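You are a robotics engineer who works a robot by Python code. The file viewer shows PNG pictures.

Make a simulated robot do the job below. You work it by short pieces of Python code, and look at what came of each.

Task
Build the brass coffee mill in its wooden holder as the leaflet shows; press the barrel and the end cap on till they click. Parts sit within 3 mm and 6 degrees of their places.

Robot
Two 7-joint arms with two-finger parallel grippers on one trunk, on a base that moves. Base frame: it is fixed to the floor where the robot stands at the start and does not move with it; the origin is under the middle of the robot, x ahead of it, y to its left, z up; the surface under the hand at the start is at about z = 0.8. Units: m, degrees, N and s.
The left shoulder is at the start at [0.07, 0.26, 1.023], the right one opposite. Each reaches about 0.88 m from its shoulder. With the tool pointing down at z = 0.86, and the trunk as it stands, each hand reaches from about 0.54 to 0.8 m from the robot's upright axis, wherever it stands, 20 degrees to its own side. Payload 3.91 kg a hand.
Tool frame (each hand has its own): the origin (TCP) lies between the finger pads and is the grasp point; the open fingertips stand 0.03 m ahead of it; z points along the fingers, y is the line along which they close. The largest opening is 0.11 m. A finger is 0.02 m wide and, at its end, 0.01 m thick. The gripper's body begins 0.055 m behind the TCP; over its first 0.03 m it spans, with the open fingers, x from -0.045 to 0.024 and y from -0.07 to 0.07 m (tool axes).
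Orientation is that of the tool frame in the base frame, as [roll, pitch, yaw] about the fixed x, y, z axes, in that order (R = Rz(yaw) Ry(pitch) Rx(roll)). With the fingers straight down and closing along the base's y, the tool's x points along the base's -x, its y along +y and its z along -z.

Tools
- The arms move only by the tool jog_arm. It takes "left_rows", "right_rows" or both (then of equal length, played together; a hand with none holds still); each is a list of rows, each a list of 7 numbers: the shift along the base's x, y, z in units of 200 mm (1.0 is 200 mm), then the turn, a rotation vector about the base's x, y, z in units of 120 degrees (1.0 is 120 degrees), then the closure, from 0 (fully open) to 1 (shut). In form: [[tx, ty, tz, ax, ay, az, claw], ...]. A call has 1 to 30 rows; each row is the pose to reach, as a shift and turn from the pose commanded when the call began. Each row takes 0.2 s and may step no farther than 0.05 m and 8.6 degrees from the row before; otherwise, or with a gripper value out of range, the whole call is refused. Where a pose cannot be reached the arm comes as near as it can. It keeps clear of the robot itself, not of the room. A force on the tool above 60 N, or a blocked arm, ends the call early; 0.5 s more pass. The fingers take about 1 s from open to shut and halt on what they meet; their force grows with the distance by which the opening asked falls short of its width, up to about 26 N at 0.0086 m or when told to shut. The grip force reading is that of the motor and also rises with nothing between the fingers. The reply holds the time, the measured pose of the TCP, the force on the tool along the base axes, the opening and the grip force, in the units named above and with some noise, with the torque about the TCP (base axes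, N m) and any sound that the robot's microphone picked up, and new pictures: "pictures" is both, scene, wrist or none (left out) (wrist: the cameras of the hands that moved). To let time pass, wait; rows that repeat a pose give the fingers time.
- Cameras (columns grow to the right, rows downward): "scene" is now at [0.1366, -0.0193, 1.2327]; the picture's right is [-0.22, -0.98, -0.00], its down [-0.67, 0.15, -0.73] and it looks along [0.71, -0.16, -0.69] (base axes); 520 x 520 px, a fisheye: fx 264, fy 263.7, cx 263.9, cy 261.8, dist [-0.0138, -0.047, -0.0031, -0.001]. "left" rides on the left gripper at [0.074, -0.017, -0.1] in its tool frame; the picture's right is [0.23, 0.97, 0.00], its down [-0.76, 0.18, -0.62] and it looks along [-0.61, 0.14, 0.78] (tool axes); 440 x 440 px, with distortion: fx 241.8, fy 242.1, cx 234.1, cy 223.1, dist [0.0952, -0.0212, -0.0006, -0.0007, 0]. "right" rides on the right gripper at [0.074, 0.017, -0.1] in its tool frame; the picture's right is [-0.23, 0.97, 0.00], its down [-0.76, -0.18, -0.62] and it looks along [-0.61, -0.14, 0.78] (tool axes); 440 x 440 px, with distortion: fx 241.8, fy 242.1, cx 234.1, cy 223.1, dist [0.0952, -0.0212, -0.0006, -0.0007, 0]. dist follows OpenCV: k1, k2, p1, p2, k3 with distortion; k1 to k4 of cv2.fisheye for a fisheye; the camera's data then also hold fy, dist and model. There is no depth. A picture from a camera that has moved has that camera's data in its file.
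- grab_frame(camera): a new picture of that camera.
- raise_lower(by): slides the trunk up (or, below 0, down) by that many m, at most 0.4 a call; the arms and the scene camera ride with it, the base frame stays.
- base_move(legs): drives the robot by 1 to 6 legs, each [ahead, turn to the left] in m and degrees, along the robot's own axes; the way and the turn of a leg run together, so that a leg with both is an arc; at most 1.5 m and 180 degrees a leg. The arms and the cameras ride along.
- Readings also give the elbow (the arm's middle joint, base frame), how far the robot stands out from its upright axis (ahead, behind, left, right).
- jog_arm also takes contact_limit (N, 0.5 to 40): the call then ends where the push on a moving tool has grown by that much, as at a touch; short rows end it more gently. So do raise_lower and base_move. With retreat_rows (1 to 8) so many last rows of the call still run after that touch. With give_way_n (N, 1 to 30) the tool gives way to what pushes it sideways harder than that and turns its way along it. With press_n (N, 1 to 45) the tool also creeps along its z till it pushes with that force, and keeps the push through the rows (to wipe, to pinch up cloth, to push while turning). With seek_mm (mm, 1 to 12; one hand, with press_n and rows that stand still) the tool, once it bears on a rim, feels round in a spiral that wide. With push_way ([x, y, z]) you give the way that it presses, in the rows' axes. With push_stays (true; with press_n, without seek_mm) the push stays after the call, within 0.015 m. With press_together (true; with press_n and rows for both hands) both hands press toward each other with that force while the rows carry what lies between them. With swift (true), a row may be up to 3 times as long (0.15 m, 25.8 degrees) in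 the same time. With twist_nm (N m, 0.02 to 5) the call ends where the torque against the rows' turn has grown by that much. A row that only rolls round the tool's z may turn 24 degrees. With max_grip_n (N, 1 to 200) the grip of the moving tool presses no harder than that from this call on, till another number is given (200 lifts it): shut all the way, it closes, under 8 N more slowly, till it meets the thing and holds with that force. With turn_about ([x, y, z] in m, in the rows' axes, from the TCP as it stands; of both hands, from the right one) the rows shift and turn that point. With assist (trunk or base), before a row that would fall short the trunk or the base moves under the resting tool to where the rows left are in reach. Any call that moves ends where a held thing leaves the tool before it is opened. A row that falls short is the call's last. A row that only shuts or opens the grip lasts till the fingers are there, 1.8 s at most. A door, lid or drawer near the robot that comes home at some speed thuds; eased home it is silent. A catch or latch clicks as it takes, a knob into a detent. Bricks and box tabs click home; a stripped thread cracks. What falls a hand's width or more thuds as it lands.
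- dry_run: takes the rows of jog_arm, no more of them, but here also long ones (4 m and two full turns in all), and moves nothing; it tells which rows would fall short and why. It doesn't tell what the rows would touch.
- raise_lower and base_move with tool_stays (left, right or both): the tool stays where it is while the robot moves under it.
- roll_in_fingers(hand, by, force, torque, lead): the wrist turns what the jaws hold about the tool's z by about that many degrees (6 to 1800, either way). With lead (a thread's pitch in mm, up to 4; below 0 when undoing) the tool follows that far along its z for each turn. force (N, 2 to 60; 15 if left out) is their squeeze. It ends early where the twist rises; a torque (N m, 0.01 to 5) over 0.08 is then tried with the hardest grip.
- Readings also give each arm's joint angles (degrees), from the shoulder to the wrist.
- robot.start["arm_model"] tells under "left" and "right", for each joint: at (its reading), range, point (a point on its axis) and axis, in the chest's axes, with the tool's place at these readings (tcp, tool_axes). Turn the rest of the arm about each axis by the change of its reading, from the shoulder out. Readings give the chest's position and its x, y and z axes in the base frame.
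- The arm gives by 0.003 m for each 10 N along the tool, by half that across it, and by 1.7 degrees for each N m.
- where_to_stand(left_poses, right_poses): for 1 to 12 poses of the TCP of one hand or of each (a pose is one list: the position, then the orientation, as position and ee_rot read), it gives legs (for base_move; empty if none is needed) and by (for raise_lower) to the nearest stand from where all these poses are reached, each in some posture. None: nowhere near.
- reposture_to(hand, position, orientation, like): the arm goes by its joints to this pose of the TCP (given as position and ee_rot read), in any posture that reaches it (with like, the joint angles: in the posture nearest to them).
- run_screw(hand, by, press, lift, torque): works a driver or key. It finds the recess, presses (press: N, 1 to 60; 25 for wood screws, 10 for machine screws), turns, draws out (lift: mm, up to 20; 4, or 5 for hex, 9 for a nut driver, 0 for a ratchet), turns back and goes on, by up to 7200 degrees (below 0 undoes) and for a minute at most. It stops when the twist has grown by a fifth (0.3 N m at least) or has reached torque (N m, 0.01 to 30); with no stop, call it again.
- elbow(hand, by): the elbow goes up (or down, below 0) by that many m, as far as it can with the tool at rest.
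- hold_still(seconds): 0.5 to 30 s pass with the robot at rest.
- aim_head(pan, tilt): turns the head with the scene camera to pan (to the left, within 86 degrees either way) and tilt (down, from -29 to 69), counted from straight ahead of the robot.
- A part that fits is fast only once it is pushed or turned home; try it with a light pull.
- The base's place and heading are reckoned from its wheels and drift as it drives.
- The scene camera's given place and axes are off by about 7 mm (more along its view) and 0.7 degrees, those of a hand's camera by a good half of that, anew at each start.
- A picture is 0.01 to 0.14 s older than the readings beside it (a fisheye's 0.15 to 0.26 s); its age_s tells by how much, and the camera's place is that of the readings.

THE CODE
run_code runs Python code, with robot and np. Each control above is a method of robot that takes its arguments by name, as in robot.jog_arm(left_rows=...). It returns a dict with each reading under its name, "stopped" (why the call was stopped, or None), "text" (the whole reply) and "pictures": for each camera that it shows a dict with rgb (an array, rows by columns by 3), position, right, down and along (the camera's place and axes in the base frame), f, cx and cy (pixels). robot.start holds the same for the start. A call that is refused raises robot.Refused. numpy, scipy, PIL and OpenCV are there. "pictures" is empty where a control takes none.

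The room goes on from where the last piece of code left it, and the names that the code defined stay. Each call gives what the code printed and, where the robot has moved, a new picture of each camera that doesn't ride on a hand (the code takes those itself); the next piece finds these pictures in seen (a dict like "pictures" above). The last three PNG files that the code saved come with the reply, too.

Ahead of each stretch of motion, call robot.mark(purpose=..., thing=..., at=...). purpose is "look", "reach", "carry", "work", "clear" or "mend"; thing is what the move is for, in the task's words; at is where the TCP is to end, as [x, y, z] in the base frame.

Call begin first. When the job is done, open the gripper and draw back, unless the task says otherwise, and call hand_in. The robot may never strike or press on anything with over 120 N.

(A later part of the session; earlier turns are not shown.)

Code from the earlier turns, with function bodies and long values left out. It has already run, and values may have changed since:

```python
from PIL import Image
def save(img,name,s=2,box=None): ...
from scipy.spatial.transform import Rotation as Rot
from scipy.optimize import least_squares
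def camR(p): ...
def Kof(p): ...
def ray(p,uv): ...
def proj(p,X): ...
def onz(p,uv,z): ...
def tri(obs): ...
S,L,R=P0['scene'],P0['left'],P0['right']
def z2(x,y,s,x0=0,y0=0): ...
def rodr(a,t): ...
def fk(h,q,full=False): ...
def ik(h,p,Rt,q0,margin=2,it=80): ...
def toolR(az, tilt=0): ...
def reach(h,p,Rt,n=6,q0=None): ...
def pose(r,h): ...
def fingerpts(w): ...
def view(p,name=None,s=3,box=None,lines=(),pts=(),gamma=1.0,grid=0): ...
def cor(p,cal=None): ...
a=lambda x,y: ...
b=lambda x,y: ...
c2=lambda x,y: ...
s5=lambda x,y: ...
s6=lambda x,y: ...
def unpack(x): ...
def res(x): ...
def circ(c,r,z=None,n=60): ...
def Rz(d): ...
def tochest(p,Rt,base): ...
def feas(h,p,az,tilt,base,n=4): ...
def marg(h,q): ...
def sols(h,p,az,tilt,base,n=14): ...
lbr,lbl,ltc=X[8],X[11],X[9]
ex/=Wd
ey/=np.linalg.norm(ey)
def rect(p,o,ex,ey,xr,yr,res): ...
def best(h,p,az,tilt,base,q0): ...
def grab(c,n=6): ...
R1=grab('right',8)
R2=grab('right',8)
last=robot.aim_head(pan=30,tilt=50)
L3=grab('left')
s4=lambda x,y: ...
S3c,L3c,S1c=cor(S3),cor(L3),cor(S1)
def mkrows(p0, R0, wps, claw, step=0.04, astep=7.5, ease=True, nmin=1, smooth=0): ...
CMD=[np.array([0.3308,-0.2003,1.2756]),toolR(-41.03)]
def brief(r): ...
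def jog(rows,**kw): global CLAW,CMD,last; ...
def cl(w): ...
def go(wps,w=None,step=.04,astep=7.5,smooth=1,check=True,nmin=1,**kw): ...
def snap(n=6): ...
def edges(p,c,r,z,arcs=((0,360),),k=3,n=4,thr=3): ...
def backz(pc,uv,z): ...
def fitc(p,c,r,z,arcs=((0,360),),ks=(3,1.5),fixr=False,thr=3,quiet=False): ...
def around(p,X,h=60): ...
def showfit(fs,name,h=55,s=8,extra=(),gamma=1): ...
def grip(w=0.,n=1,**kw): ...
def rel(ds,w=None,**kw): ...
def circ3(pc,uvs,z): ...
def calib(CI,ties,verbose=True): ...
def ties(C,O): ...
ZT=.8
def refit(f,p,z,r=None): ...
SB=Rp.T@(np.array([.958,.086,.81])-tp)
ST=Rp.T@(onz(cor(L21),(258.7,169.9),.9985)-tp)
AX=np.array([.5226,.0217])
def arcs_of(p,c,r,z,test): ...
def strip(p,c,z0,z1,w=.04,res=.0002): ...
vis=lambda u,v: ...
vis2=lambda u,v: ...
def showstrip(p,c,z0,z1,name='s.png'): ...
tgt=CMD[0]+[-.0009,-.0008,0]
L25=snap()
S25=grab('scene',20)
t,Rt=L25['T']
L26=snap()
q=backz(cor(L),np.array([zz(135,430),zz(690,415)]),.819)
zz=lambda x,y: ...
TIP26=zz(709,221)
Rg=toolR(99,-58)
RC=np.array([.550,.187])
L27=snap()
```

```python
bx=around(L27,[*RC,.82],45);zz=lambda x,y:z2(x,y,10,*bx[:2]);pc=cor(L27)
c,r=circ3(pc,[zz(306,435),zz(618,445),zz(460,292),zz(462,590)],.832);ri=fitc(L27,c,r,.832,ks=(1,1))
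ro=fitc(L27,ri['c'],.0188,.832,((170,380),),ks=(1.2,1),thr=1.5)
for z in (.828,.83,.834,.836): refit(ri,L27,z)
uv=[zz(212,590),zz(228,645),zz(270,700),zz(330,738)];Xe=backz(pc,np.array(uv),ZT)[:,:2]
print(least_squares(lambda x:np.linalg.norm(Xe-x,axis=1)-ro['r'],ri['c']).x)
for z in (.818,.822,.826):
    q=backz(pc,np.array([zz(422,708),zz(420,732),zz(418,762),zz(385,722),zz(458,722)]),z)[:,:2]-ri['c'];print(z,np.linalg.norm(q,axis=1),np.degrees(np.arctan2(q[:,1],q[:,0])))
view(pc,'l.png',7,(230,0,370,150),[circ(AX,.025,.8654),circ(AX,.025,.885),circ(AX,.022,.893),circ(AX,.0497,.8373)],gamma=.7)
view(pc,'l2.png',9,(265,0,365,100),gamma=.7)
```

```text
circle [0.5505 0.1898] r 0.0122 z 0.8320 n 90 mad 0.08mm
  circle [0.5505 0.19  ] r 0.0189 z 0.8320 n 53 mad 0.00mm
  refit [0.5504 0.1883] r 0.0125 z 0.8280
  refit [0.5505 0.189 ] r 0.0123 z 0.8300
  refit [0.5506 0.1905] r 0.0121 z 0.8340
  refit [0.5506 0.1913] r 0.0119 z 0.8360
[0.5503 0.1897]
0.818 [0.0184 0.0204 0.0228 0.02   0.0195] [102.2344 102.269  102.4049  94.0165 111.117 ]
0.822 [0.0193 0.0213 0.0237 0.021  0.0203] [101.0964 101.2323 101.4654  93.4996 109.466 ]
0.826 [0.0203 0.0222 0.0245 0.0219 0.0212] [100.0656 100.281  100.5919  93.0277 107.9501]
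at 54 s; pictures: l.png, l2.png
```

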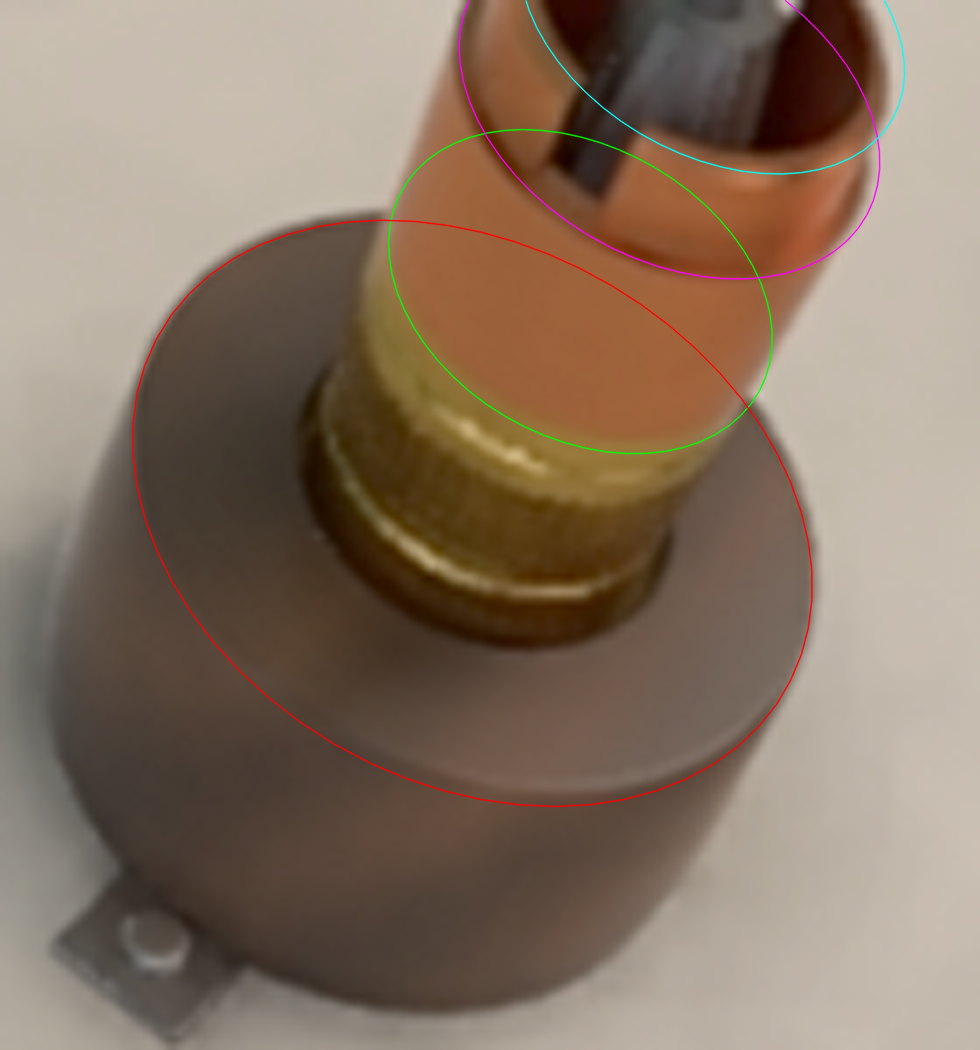

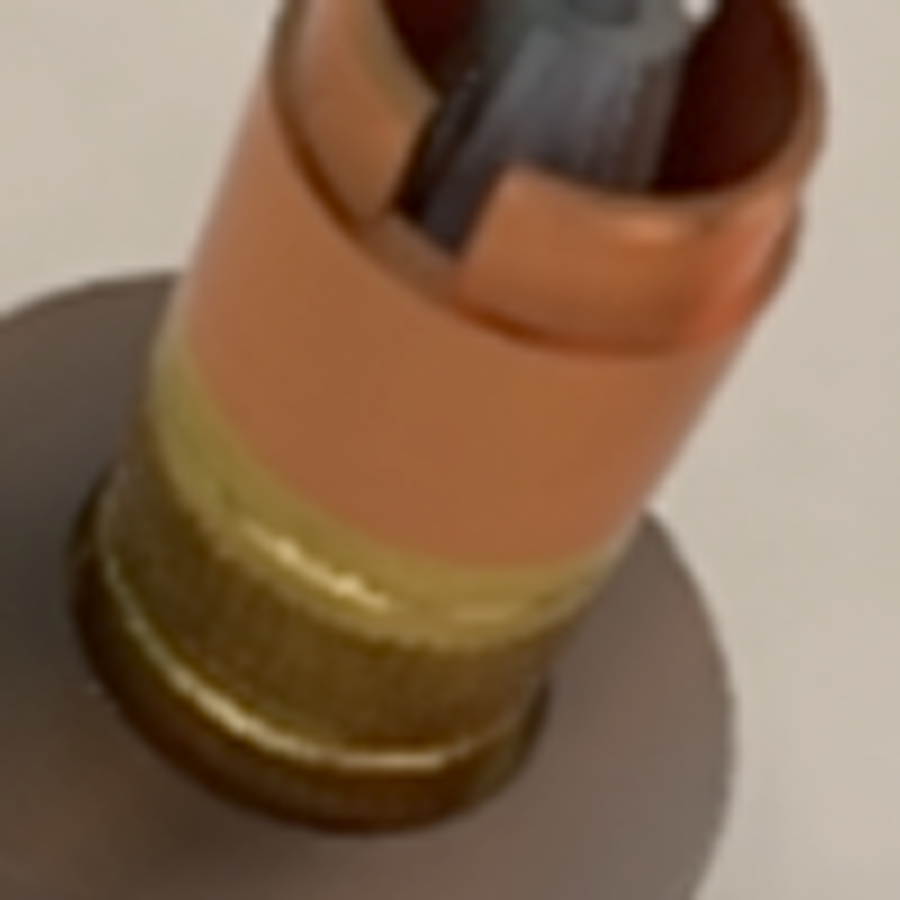

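```python
Rg=toolR(101.5,-58);RC=np.array([.5505,.1898]);hv=-np.array([np.cos(np.radians(101.5)),np.sin(np.radians(101.5)),0])
off=np.array([.0008,-.0007,.0003])
tgt=np.r_[RC,.822]+.002*hv-Rg@[-.01,0,.03]+off;print(tgt)
go([(tgt,Rg)],step=.018)
L28=snap();t,Rt=L28['T']
ri2=fitc(L28,RC,.0122,.832,ks=(3,1));print('corner',t+Rt@[-.01,0,.03])
showfit([ri2],'l.png',70,7,[f@Rt.T+t for f in fingerpts(.058)],gamma=.7)
```

```text
[0.5477 0.2069 0.8467]
t: 55.3 | position: [0.5461, 0.2061, 0.8469] | ee_rot: [-179.8, -58.0, -79.1] | force: [-0.2, 0.0, 0.4] | wrist_torque: [0.0, 0.01, 0.03] | gripper_width: 0.0581 | finger_force: 0.1 | joint angles: [115.0, 124.9, -143.2, 107.9, -29.3, 25.0, -143.1] | left joints allow a turn about the tool's z of: [30.0, -330.0]
  meas-cmd mm [-1.6 -0.8  0.2] deg [ 0.02 -0.1  -0.43]
  snap tcp [0.5461 0.2061 0.8469] [0.5472 0.207  0.847 ] cmd [0.5477 0.2069 0.8467]
  circle [0.5503 0.1895] r 0.0121 z 0.8320 n 90 mad 0.07mm
corner [0.5506 0.1867 0.8226]
at 55 s; pictures: scene, l.png
```

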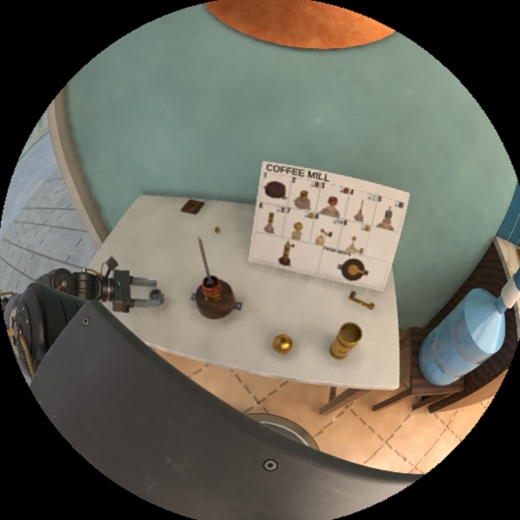

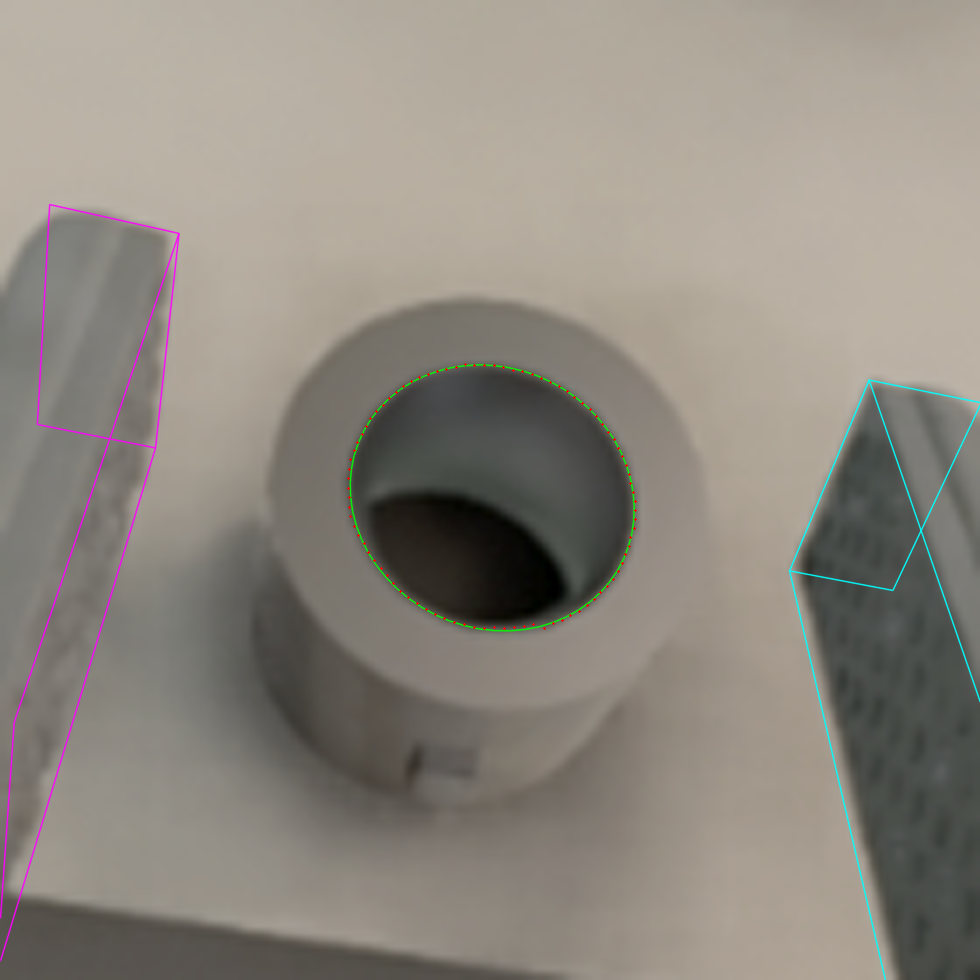

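```python
grip(0)
L29=snap();ri3=fitc(L29,ri2['c'],.0121,.832,ks=(3,1))
tp=L29['T'][0];Rp=L29['T'][1];RT=Rp.T@(np.r_[ri3['c'],.832]-tp);RU=Rp.T@[0,0,1.];print(RT)
assert .034<last['left_gripper_width']<.04
robot.mark(purpose='carry',thing='ring burr over the shaft into the housing',at=[.529,.038,.92])
AX=np.array([.5224,.0212]);Rh=toolR(70,-58);tgt=np.r_[AX,1.093]-Rh@RT;print(tgt)
go([(CMD[0]+[0,0,.05],CMD[1]),((.54,.11,1.108),toolR(80,-58)),(tgt,Rh)],step=.035,astep=6)
L30=snap();S30=grab('scene',10);t,Rt=L30['T'];top=t+Rt@RT;print(top,Rt@RU)
ri4=fitc(L30,top,.0121,top[2],ks=(2,1))
view(cor(L30),'l.png',6,(160,130,310,290),[circ(top,.0189),circ(top-.032*(Rt@RU),.0189),np.array([[*AX,.9],[*AX,1.0455]])],gamma=.7)
view(cor(L29),'l0.png',6,(160,130,310,290),gamma=.7)
showstrip(S30,AX,.97,1.15)
```

```text
t: 55.8 | position: [0.5461, 0.2063, 0.8468] | ee_rot: [-179.8, -58.0, -79.1] | force: [0.4, 0.6, -0.7] | mean force: [0.23, -0.1, 0.02] | wrist_torque: [-0.01, 0.0, -0.02] | gripper_width: 0.0367 | finger_force: 25.4 | joint angles: [115.1, 124.9, -143.2, 107.9, -29.3, 25.0, -143.1] | left joints allow a turn about the tool's z of: [30.0, -330.0]
  meas-cmd mm [-1.6 -0.6  0.1] deg [ 0.02 -0.1  -0.43]
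  snap tcp [0.5461 0.2063 0.8468] [0.5471 0.2071 0.8468] cmd [0.5477 0.2069 0.8467]
  circle [0.5502 0.1896] r 0.0121 z 0.8320 n 89 mad 0.07mm
[-0.0033 -0.0002  0.0227]
[0.5282 0.0377 1.1078]
t: 58.8 | position: [0.528, 0.0376, 1.1076] | ee_rot: [179.8, -58.0, -110.1] | force: [0.3, -0.2, -1.6] | wrist_torque: [0.07, 0.02, -0.03] | gripper_width: 0.0367 | finger_force: 26.2 | joint angles: [102.9, 98.4, -93.1, 127.8, -45.8, 36.0, -109.9] | left joints allow a turn about the tool's z of: [60.0, -280.0]
  meas-cmd mm [-0.2 -0.1 -0.2] deg [ 0.04  0.1  -0.27]
  snap tcp [0.528  0.0376 1.1076] [0.5278 0.0363 1.1072] cmd [0.5282 0.0377 1.1078]
[0.522  0.0205 1.0926] [ 0.0038 -0.0025  1.    ]
  circle [0.5219 0.0204] r 0.0120 z 1.0926 n 86 mad 0.12mm
at 59 s; pictures: scene, l.png, l0.png, s.png
```

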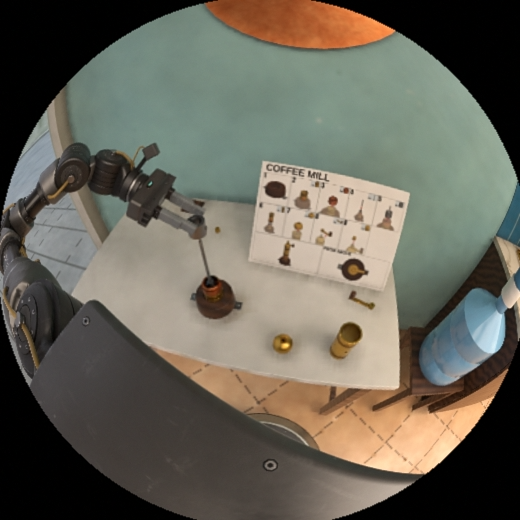

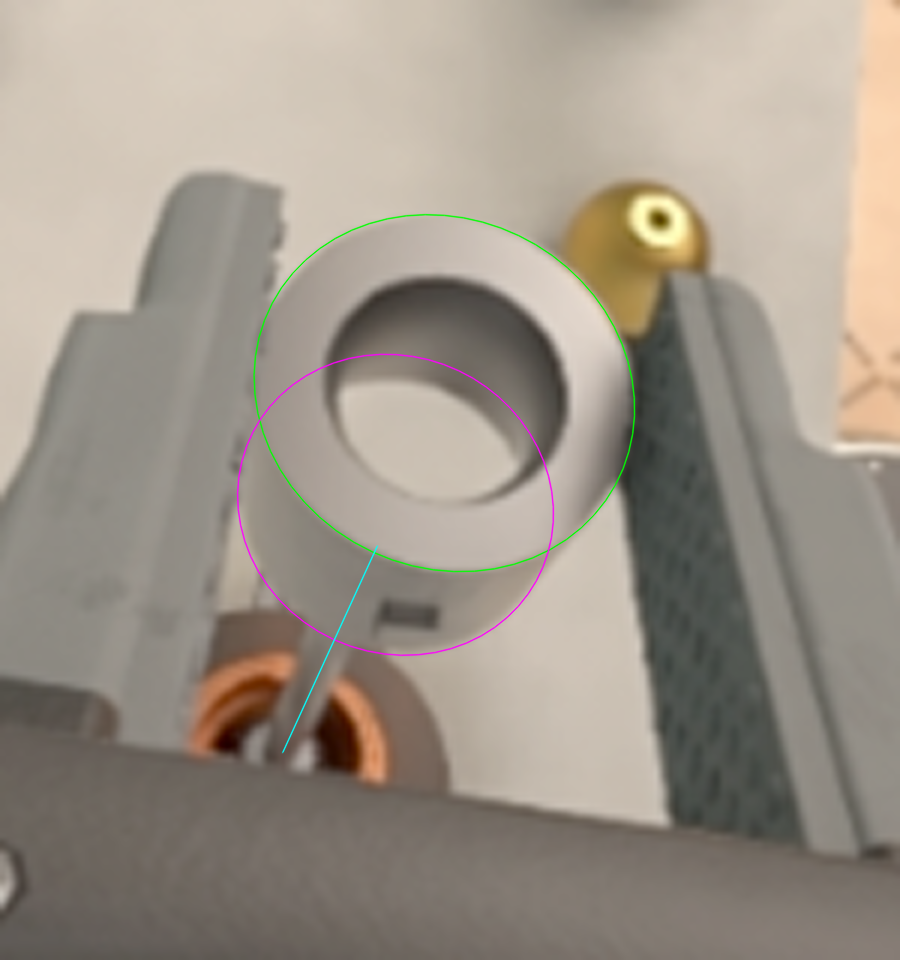

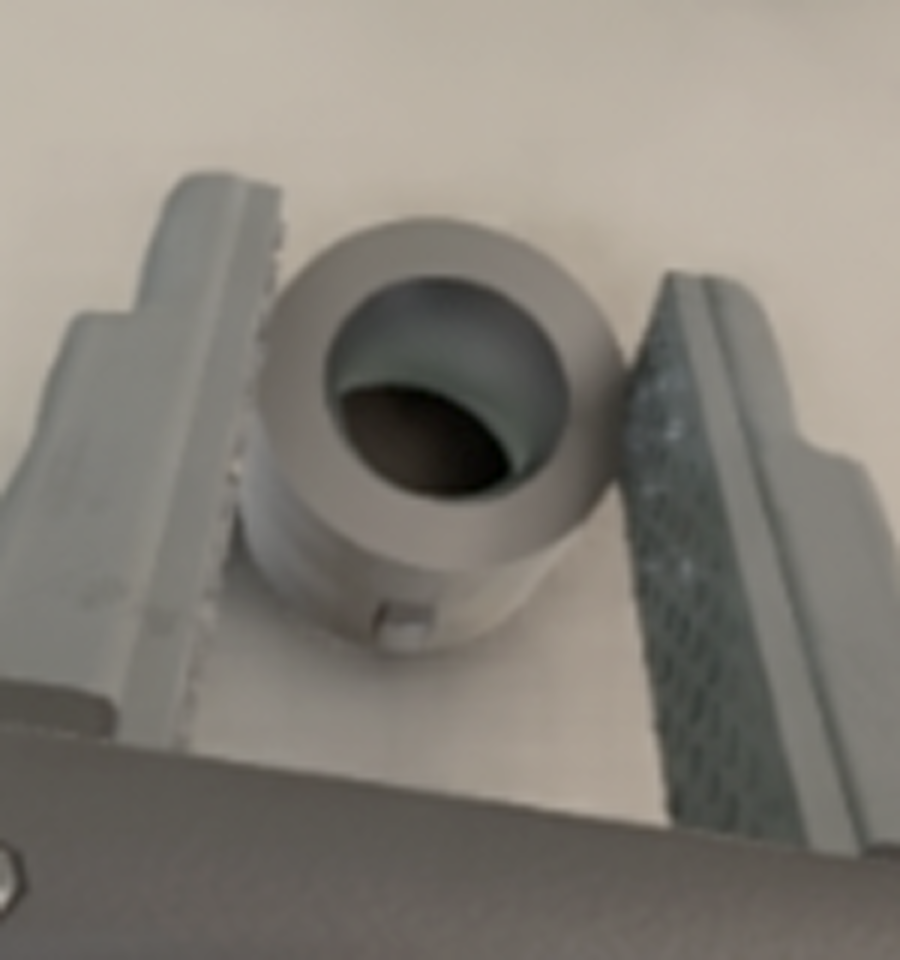

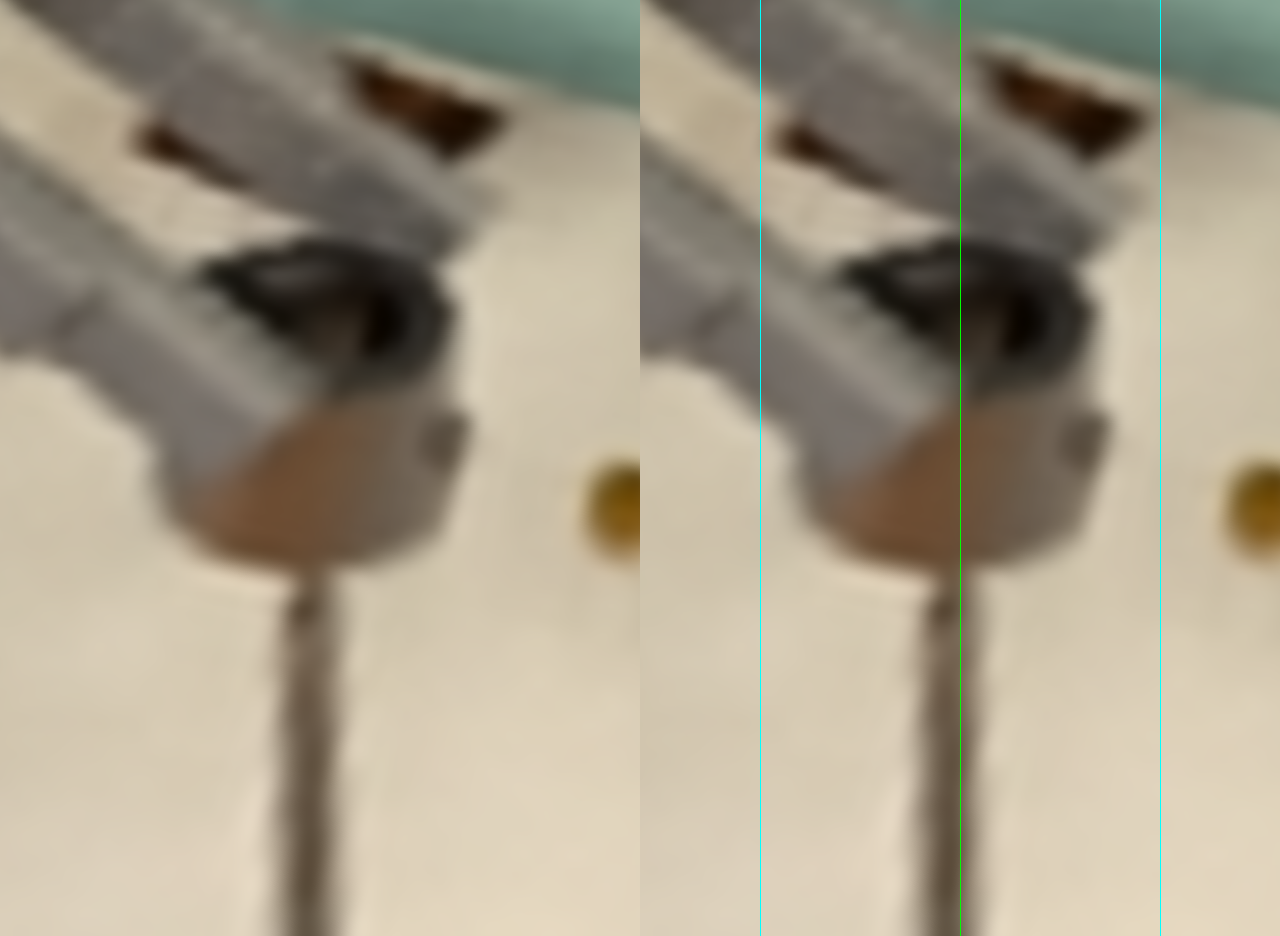

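```python
go([(CMD[0]+[.0002,.0004,-.153],CMD[1])],step=.02)
L31=snap();S31=grab('scene',10);t,Rt=L31['T'];top=t+Rt@RT;print(top,Rt@RU)
ri5=fitc(L31,top,.0121,top[2],((0,220),),ks=(2,1))
s31=fitc(L31,AX,.0249,.885,((20,150),),ks=(2,1),fixr=True)
view(cor(L31),'l.png',9,(180,160,290,270),[circ(top,.0189),circ(top-.032*(Rt@RU),.0189),circ(s31['c'],.0249,.885)],s31['e'],gamma=.7)
view(cor(L31),'l0.png',14,(195,205,265,265),gamma=.7)
showstrip(S31,AX,.82,1.0)
```

```text
t: 61.3 | position: [0.5273, 0.038, 0.9541] | ee_rot: [179.7, -58.0, -110.1] | force: [0.2, -0.1, -3.3] | wrist_torque: [0.03, 0.02, -0.04] | gripper_width: 0.0367 | finger_force: 26.3 | joint angles: [84.1, 92.9, -111.8, 120.3, -23.0, 27.5, -129.0] | left joints allow a turn about the tool's z of: [40.0, -300.0]
  meas-cmd mm [-1.1 -0.1 -0.7] deg [ 0.05  0.15 -0.35]
  snap tcp [0.5273 0.038  0.9541] [0.5291 0.0369 0.9546] cmd [0.5284 0.0381 0.9548]
[0.5223 0.021  0.9396] [ 0.0052 -0.0027  1.    ]
  circle [0.5224 0.021 ] r 0.0121 z 0.9396 n 55 mad 0.06mm
  circle [0.5222 0.0199] r 0.0249 z 0.8850 n 32 mad 0.06mm
at 61 s; pictures: scene, l.png, l0.png, s.png
```

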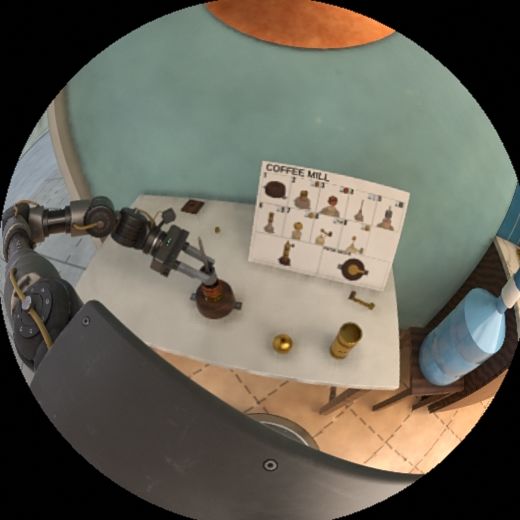

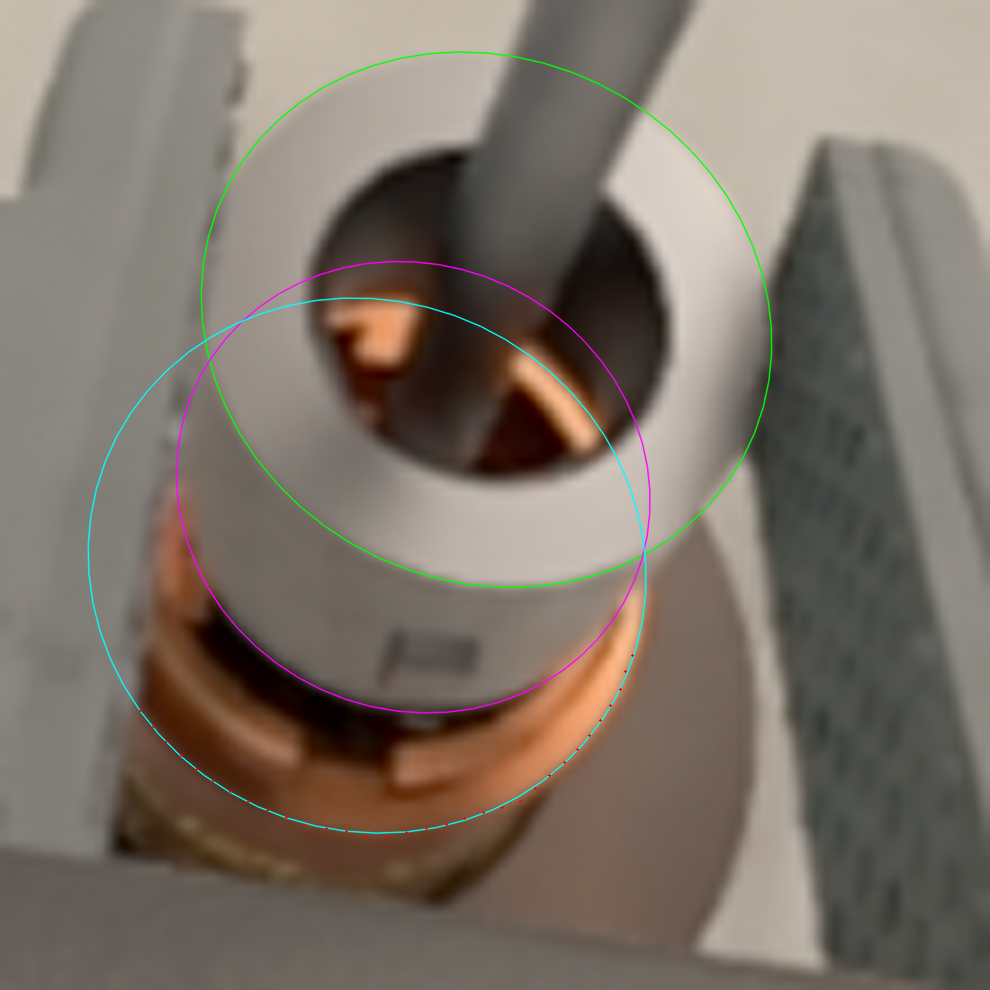

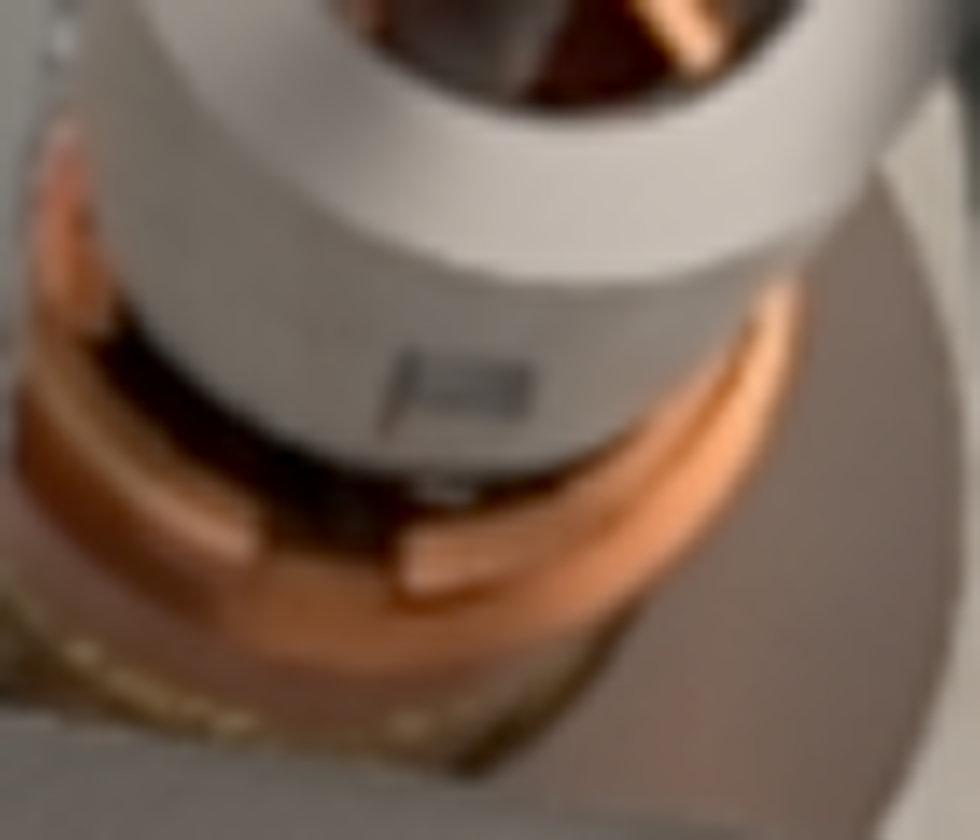

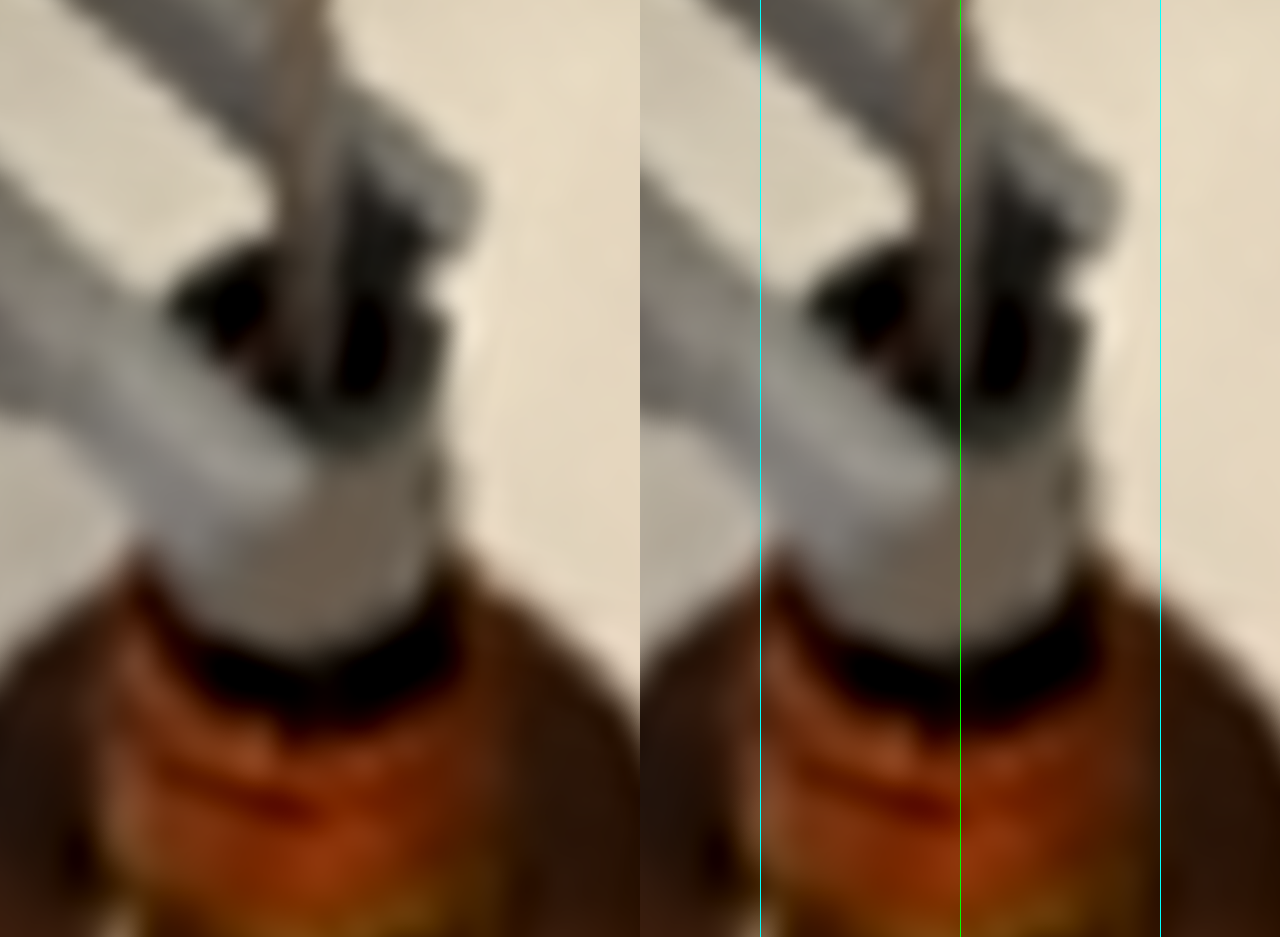

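```python
zz=lambda x,y:z2(x,y,14,195,205);pc=cor(L31)
rb=fitc(L31,top,.0189,top[2]-.032,((25,110),),ks=(1,1),fixr=True)
q=backz(pc,np.array([zz(400,380),zz(533,390)]),top[2]-.0115)[:,:2]-(ri5['c']*.64+rb['c']*.36);print('lug',np.linalg.norm(q,axis=1),np.degrees(np.arctan2(q[:,1],q[:,0])))
q=backz(pc,np.array([zz(258,540),zz(402,560)]),.8938)[:,:2]-s31['c'];print('notch',np.linalg.norm(q,axis=1),np.degrees(np.arctan2(q[:,1],q[:,0])))
print(onz(pc,z2(350,335,9,180,160),.8938)[:2]-s31['c'])
```

```text
circle [0.522  0.0208] r 0.0189 z 0.9076 n 21 mad 0.08mm
lug [0.0206 0.0202] [63.3996 79.7843]
notch [0.0214 0.021 ] [57.7503 78.559 ]
[-0.0004 -0.0174]
at 61 s; pictures: none, as the robot has not moved
```

```python
c0=CMD[0]+CMD[1]@RT+[.0001,-.0007,0];R1_=Rz(-2.5)@CMD[1]
go([(c0+[0,0,-.008]-R1_@RT,R1_),(c0+[0,0,-.042]-R1_@RT,R1_)],step=.0022,smooth=0,contact_limit=4.5)
L32=snap();S32=grab('scene',10);t,Rt=L32['T'];top=t+Rt@RT;print(top,Rt@RU,'corner',t+Rt@[-.01,0,.03])
ri6=fitc(L32,top,.0121,top[2],((0,220),),ks=(2,1))
s32=fitc(L32,AX,.0249,.885,((30,150),),ks=(2,1),fixr=True)
view(cor(L32),'l.png',9,(180,160,290,270),[circ(top,.0189)],s32['e'],gamma=.7)
showstrip(S32,AX,.82,1.0)
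```

```text
(cmd reset) stopped in row 20 (left hand): the force on the tool changed by as much as was asked; the commanded pose now lies on the row's line, as far along as the tool got
t: 65.7 | position: [0.5295, 0.0367, 0.9206] | ee_rot: [179.9, -58.0, -112.5] | force: [-1.3, 0.5, 0.0] | wrist_torque: [-0.06, -0.05, 0.01] | gripper_width: 0.0367 | finger_force: 26.2 | joint angles: [79.6, 88.9, -114.4, 115.8, -18.4, 28.9, -133.2] | left joints allow a turn about the tool's z of: [30.0, -300.0] | stopped in row 20 (left hand): the force on the tool changed by as much as was asked; the commanded pose now lies on the row's line, as far along as the tool got
  meas-cmd mm [0. 0. 0.] deg [0. 0. 0.]
  snap tcp [0.5295 0.0367 0.9206] [0.5298 0.0354 0.9203] cmd [0.5295 0.0367 0.9206]
[0.5231 0.0198 0.9056] [ 0.0038 -0.0027  1.    ] corner [0.5218 0.0175 0.8961]
  circle [0.523 0.02 ] r 0.0120 z 0.9056 n 51 mad 0.08mm
  circle [0.5225 0.0198] r 0.0249 z 0.8850 n 30 mad 0.07mm
at 66 s; pictures: scene, l.png, s.png
```

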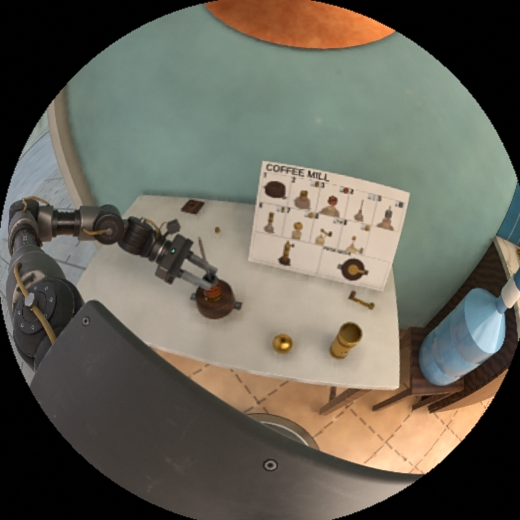

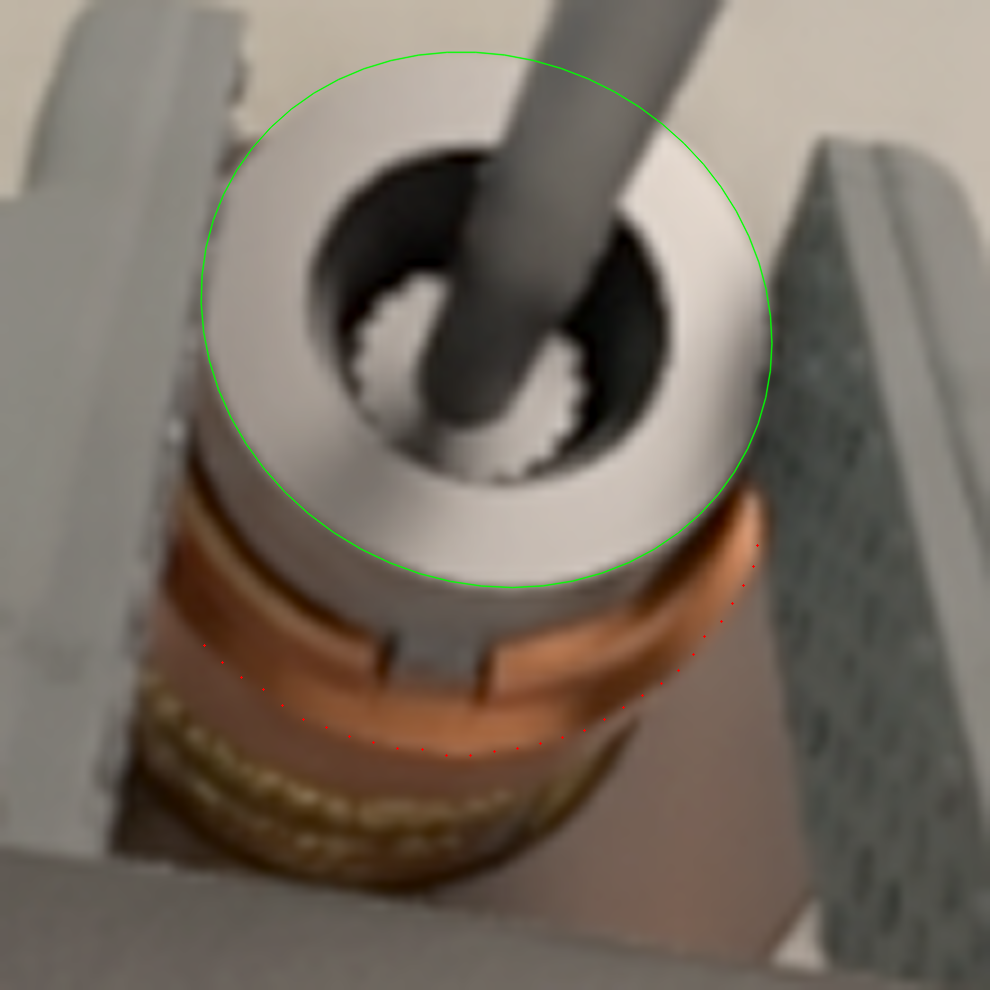

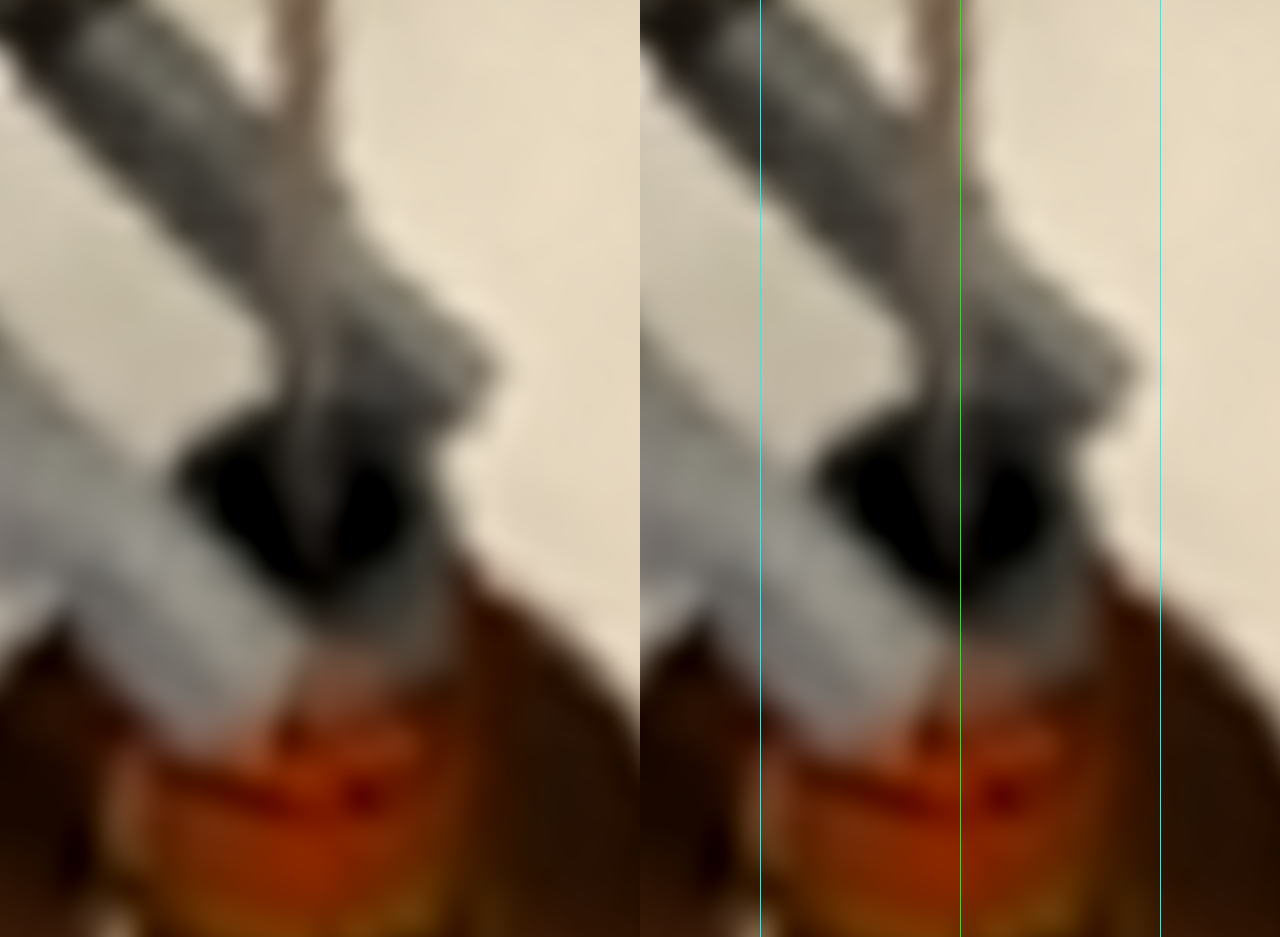

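```python
robot.mark(purpose='clear',thing='ring burr',at=[.55,.09,.96])
grip(.072)
L33=snap();CMD[0]=(L32['T'][0]+L33['T'][0])/2
ri7=fitc(L33,ri6['c'],.0121,.9056,((0,220),),ks=(2,1));s33=fitc(L33,AX,.0249,.885,((0,170),),ks=(2,1),fixr=True)
view(cor(L33),'l0.png',7,(175,160,295,275),gamma=.7)
def handpts(w):
    pts=[[x,s*(w/2+y),z] for s in(-1,1) for x in(-.01,.01) for y in(0,.015) for z in np.arange(-.055,.031,.0085)]
    pts+=[[x,y,z] for x in np.linspace(-.05,.03,6) for y in np.linspace(-.08,.08,11) for z in(-.055,-.085,-.12)]
    pts+=[[.074+x,-.017+y,-.1+z] for x in(-.025,.025) for y in(-.025,0,.025) for z in(-.03,.02)]
    return np.array(pts)
def clearance(wps,w,step=.04,smooth=1):
    rows=np.array(mkrows(CMD[0],CMD[1],wps,0,step,smooth=smooth));hp=handpts(w);out=[]
    for e in rows:
        X_=hp@(Rot.from_rotvec(e[3:6]*120,degrees=True).as_matrix()@CMD[1]).T+CMD[0]+e[:3]*.2
        out.append(np.hypot(np.linalg.norm(X_[:,:2]-AX,axis=1),np.maximum(0,X_[:,2]-1.046)).min())
    return np.round(np.array(out)*1e3)
print(onz(S3c,s4(963,808),.908),onz(cor(L3),c2(397,186),.908))
wps=[((.548,.083,.95),toolR(68,-54)),((.55,.085,1.115),toolR(68,-32)),((.47,-.08,1.115),toolR(70,-6)),((.321,-.266,.985),toolR(70))]
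cle=clearance(wps,.072);print(cle);assert cle.min()>22
robot.mark(purpose='reach',thing='barrel',at=[.321,-.266,.917])
go(wps)
L34=snap();view(cor(L34),'l.png',2,None,[circ((.321,-.266),.025,.908),circ((.321,-.266),.025,.8)])
Image.fromarray(np.hstack([rect(cor(R2),lbl,ex,ey,(.08,.14),(.0,.11),.00012),rect(cor(R1),lbl,ex,ey,(.08,.14),(.0,.11),.00012)])).save('r.png')
```

```text
t: 66.5 | position: [0.5297, 0.0367, 0.9203] | ee_rot: [180.0, -57.9, -112.4] | force: [-1.0, -0.2, -0.6] | mean force: [-0.06, -0.09, 0.34] | wrist_torque: [0.0, -0.01, -0.01] | gripper_width: 0.0714 | finger_force: 0.0 | joint angles: [79.5, 88.9, -114.4, 115.8, -18.3, 28.9, -133.2] | left joints allow a turn about the tool's z of: [30.0, -300.0]
  meas-cmd mm [ 0.2  0.  -0.3] deg [ 0.07 -0.09  0.18]
  snap tcp [0.5297 0.0367 0.9203] [0.53   0.0354 0.9201] cmd [0.5295 0.0367 0.9206]
  circle [0.5231 0.0201] r 0.0119 z 0.9056 n 53 mad 0.10mm
  circle [0.5226 0.0198] r 0.0249 z 0.8850 n 43 mad 0.08mm
[ 0.318  -0.2677  0.908 ] [ 0.319  -0.2675  0.908 ]
[ 35.  46.  52.  53.  55.  63.  54.  52.  71.  99. 127. 142. 159. 183. 210. 240. 272. 289.]
t: 70.6 | position: [0.3199, -0.2637, 0.9841] | ee_rot: [179.9, 0.3, -110.2] | force: [-0.3, 0.0, -0.3] | wrist_torque: [-0.04, 0.0, 0.0] | gripper_width: 0.0714 | finger_force: 0.0 | joint angles: [108.7, -0.1, -108.6, 111.3, -66.3, 11.1, -48.4] | left joints allow a turn about the tool's z of: [130.0, -220.0]
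  meas-cmd mm [-1.1  2.3 -0.9] deg [ 0.32 -0.01 -0.2 ]
  snap tcp [ 0.3199 -0.2637  0.9841] [ 0.3208 -0.2643  0.9839] cmd [ 0.321 -0.266  0.985]
at 71 s; pictures: scene, l0.png, l.png, r.png
```

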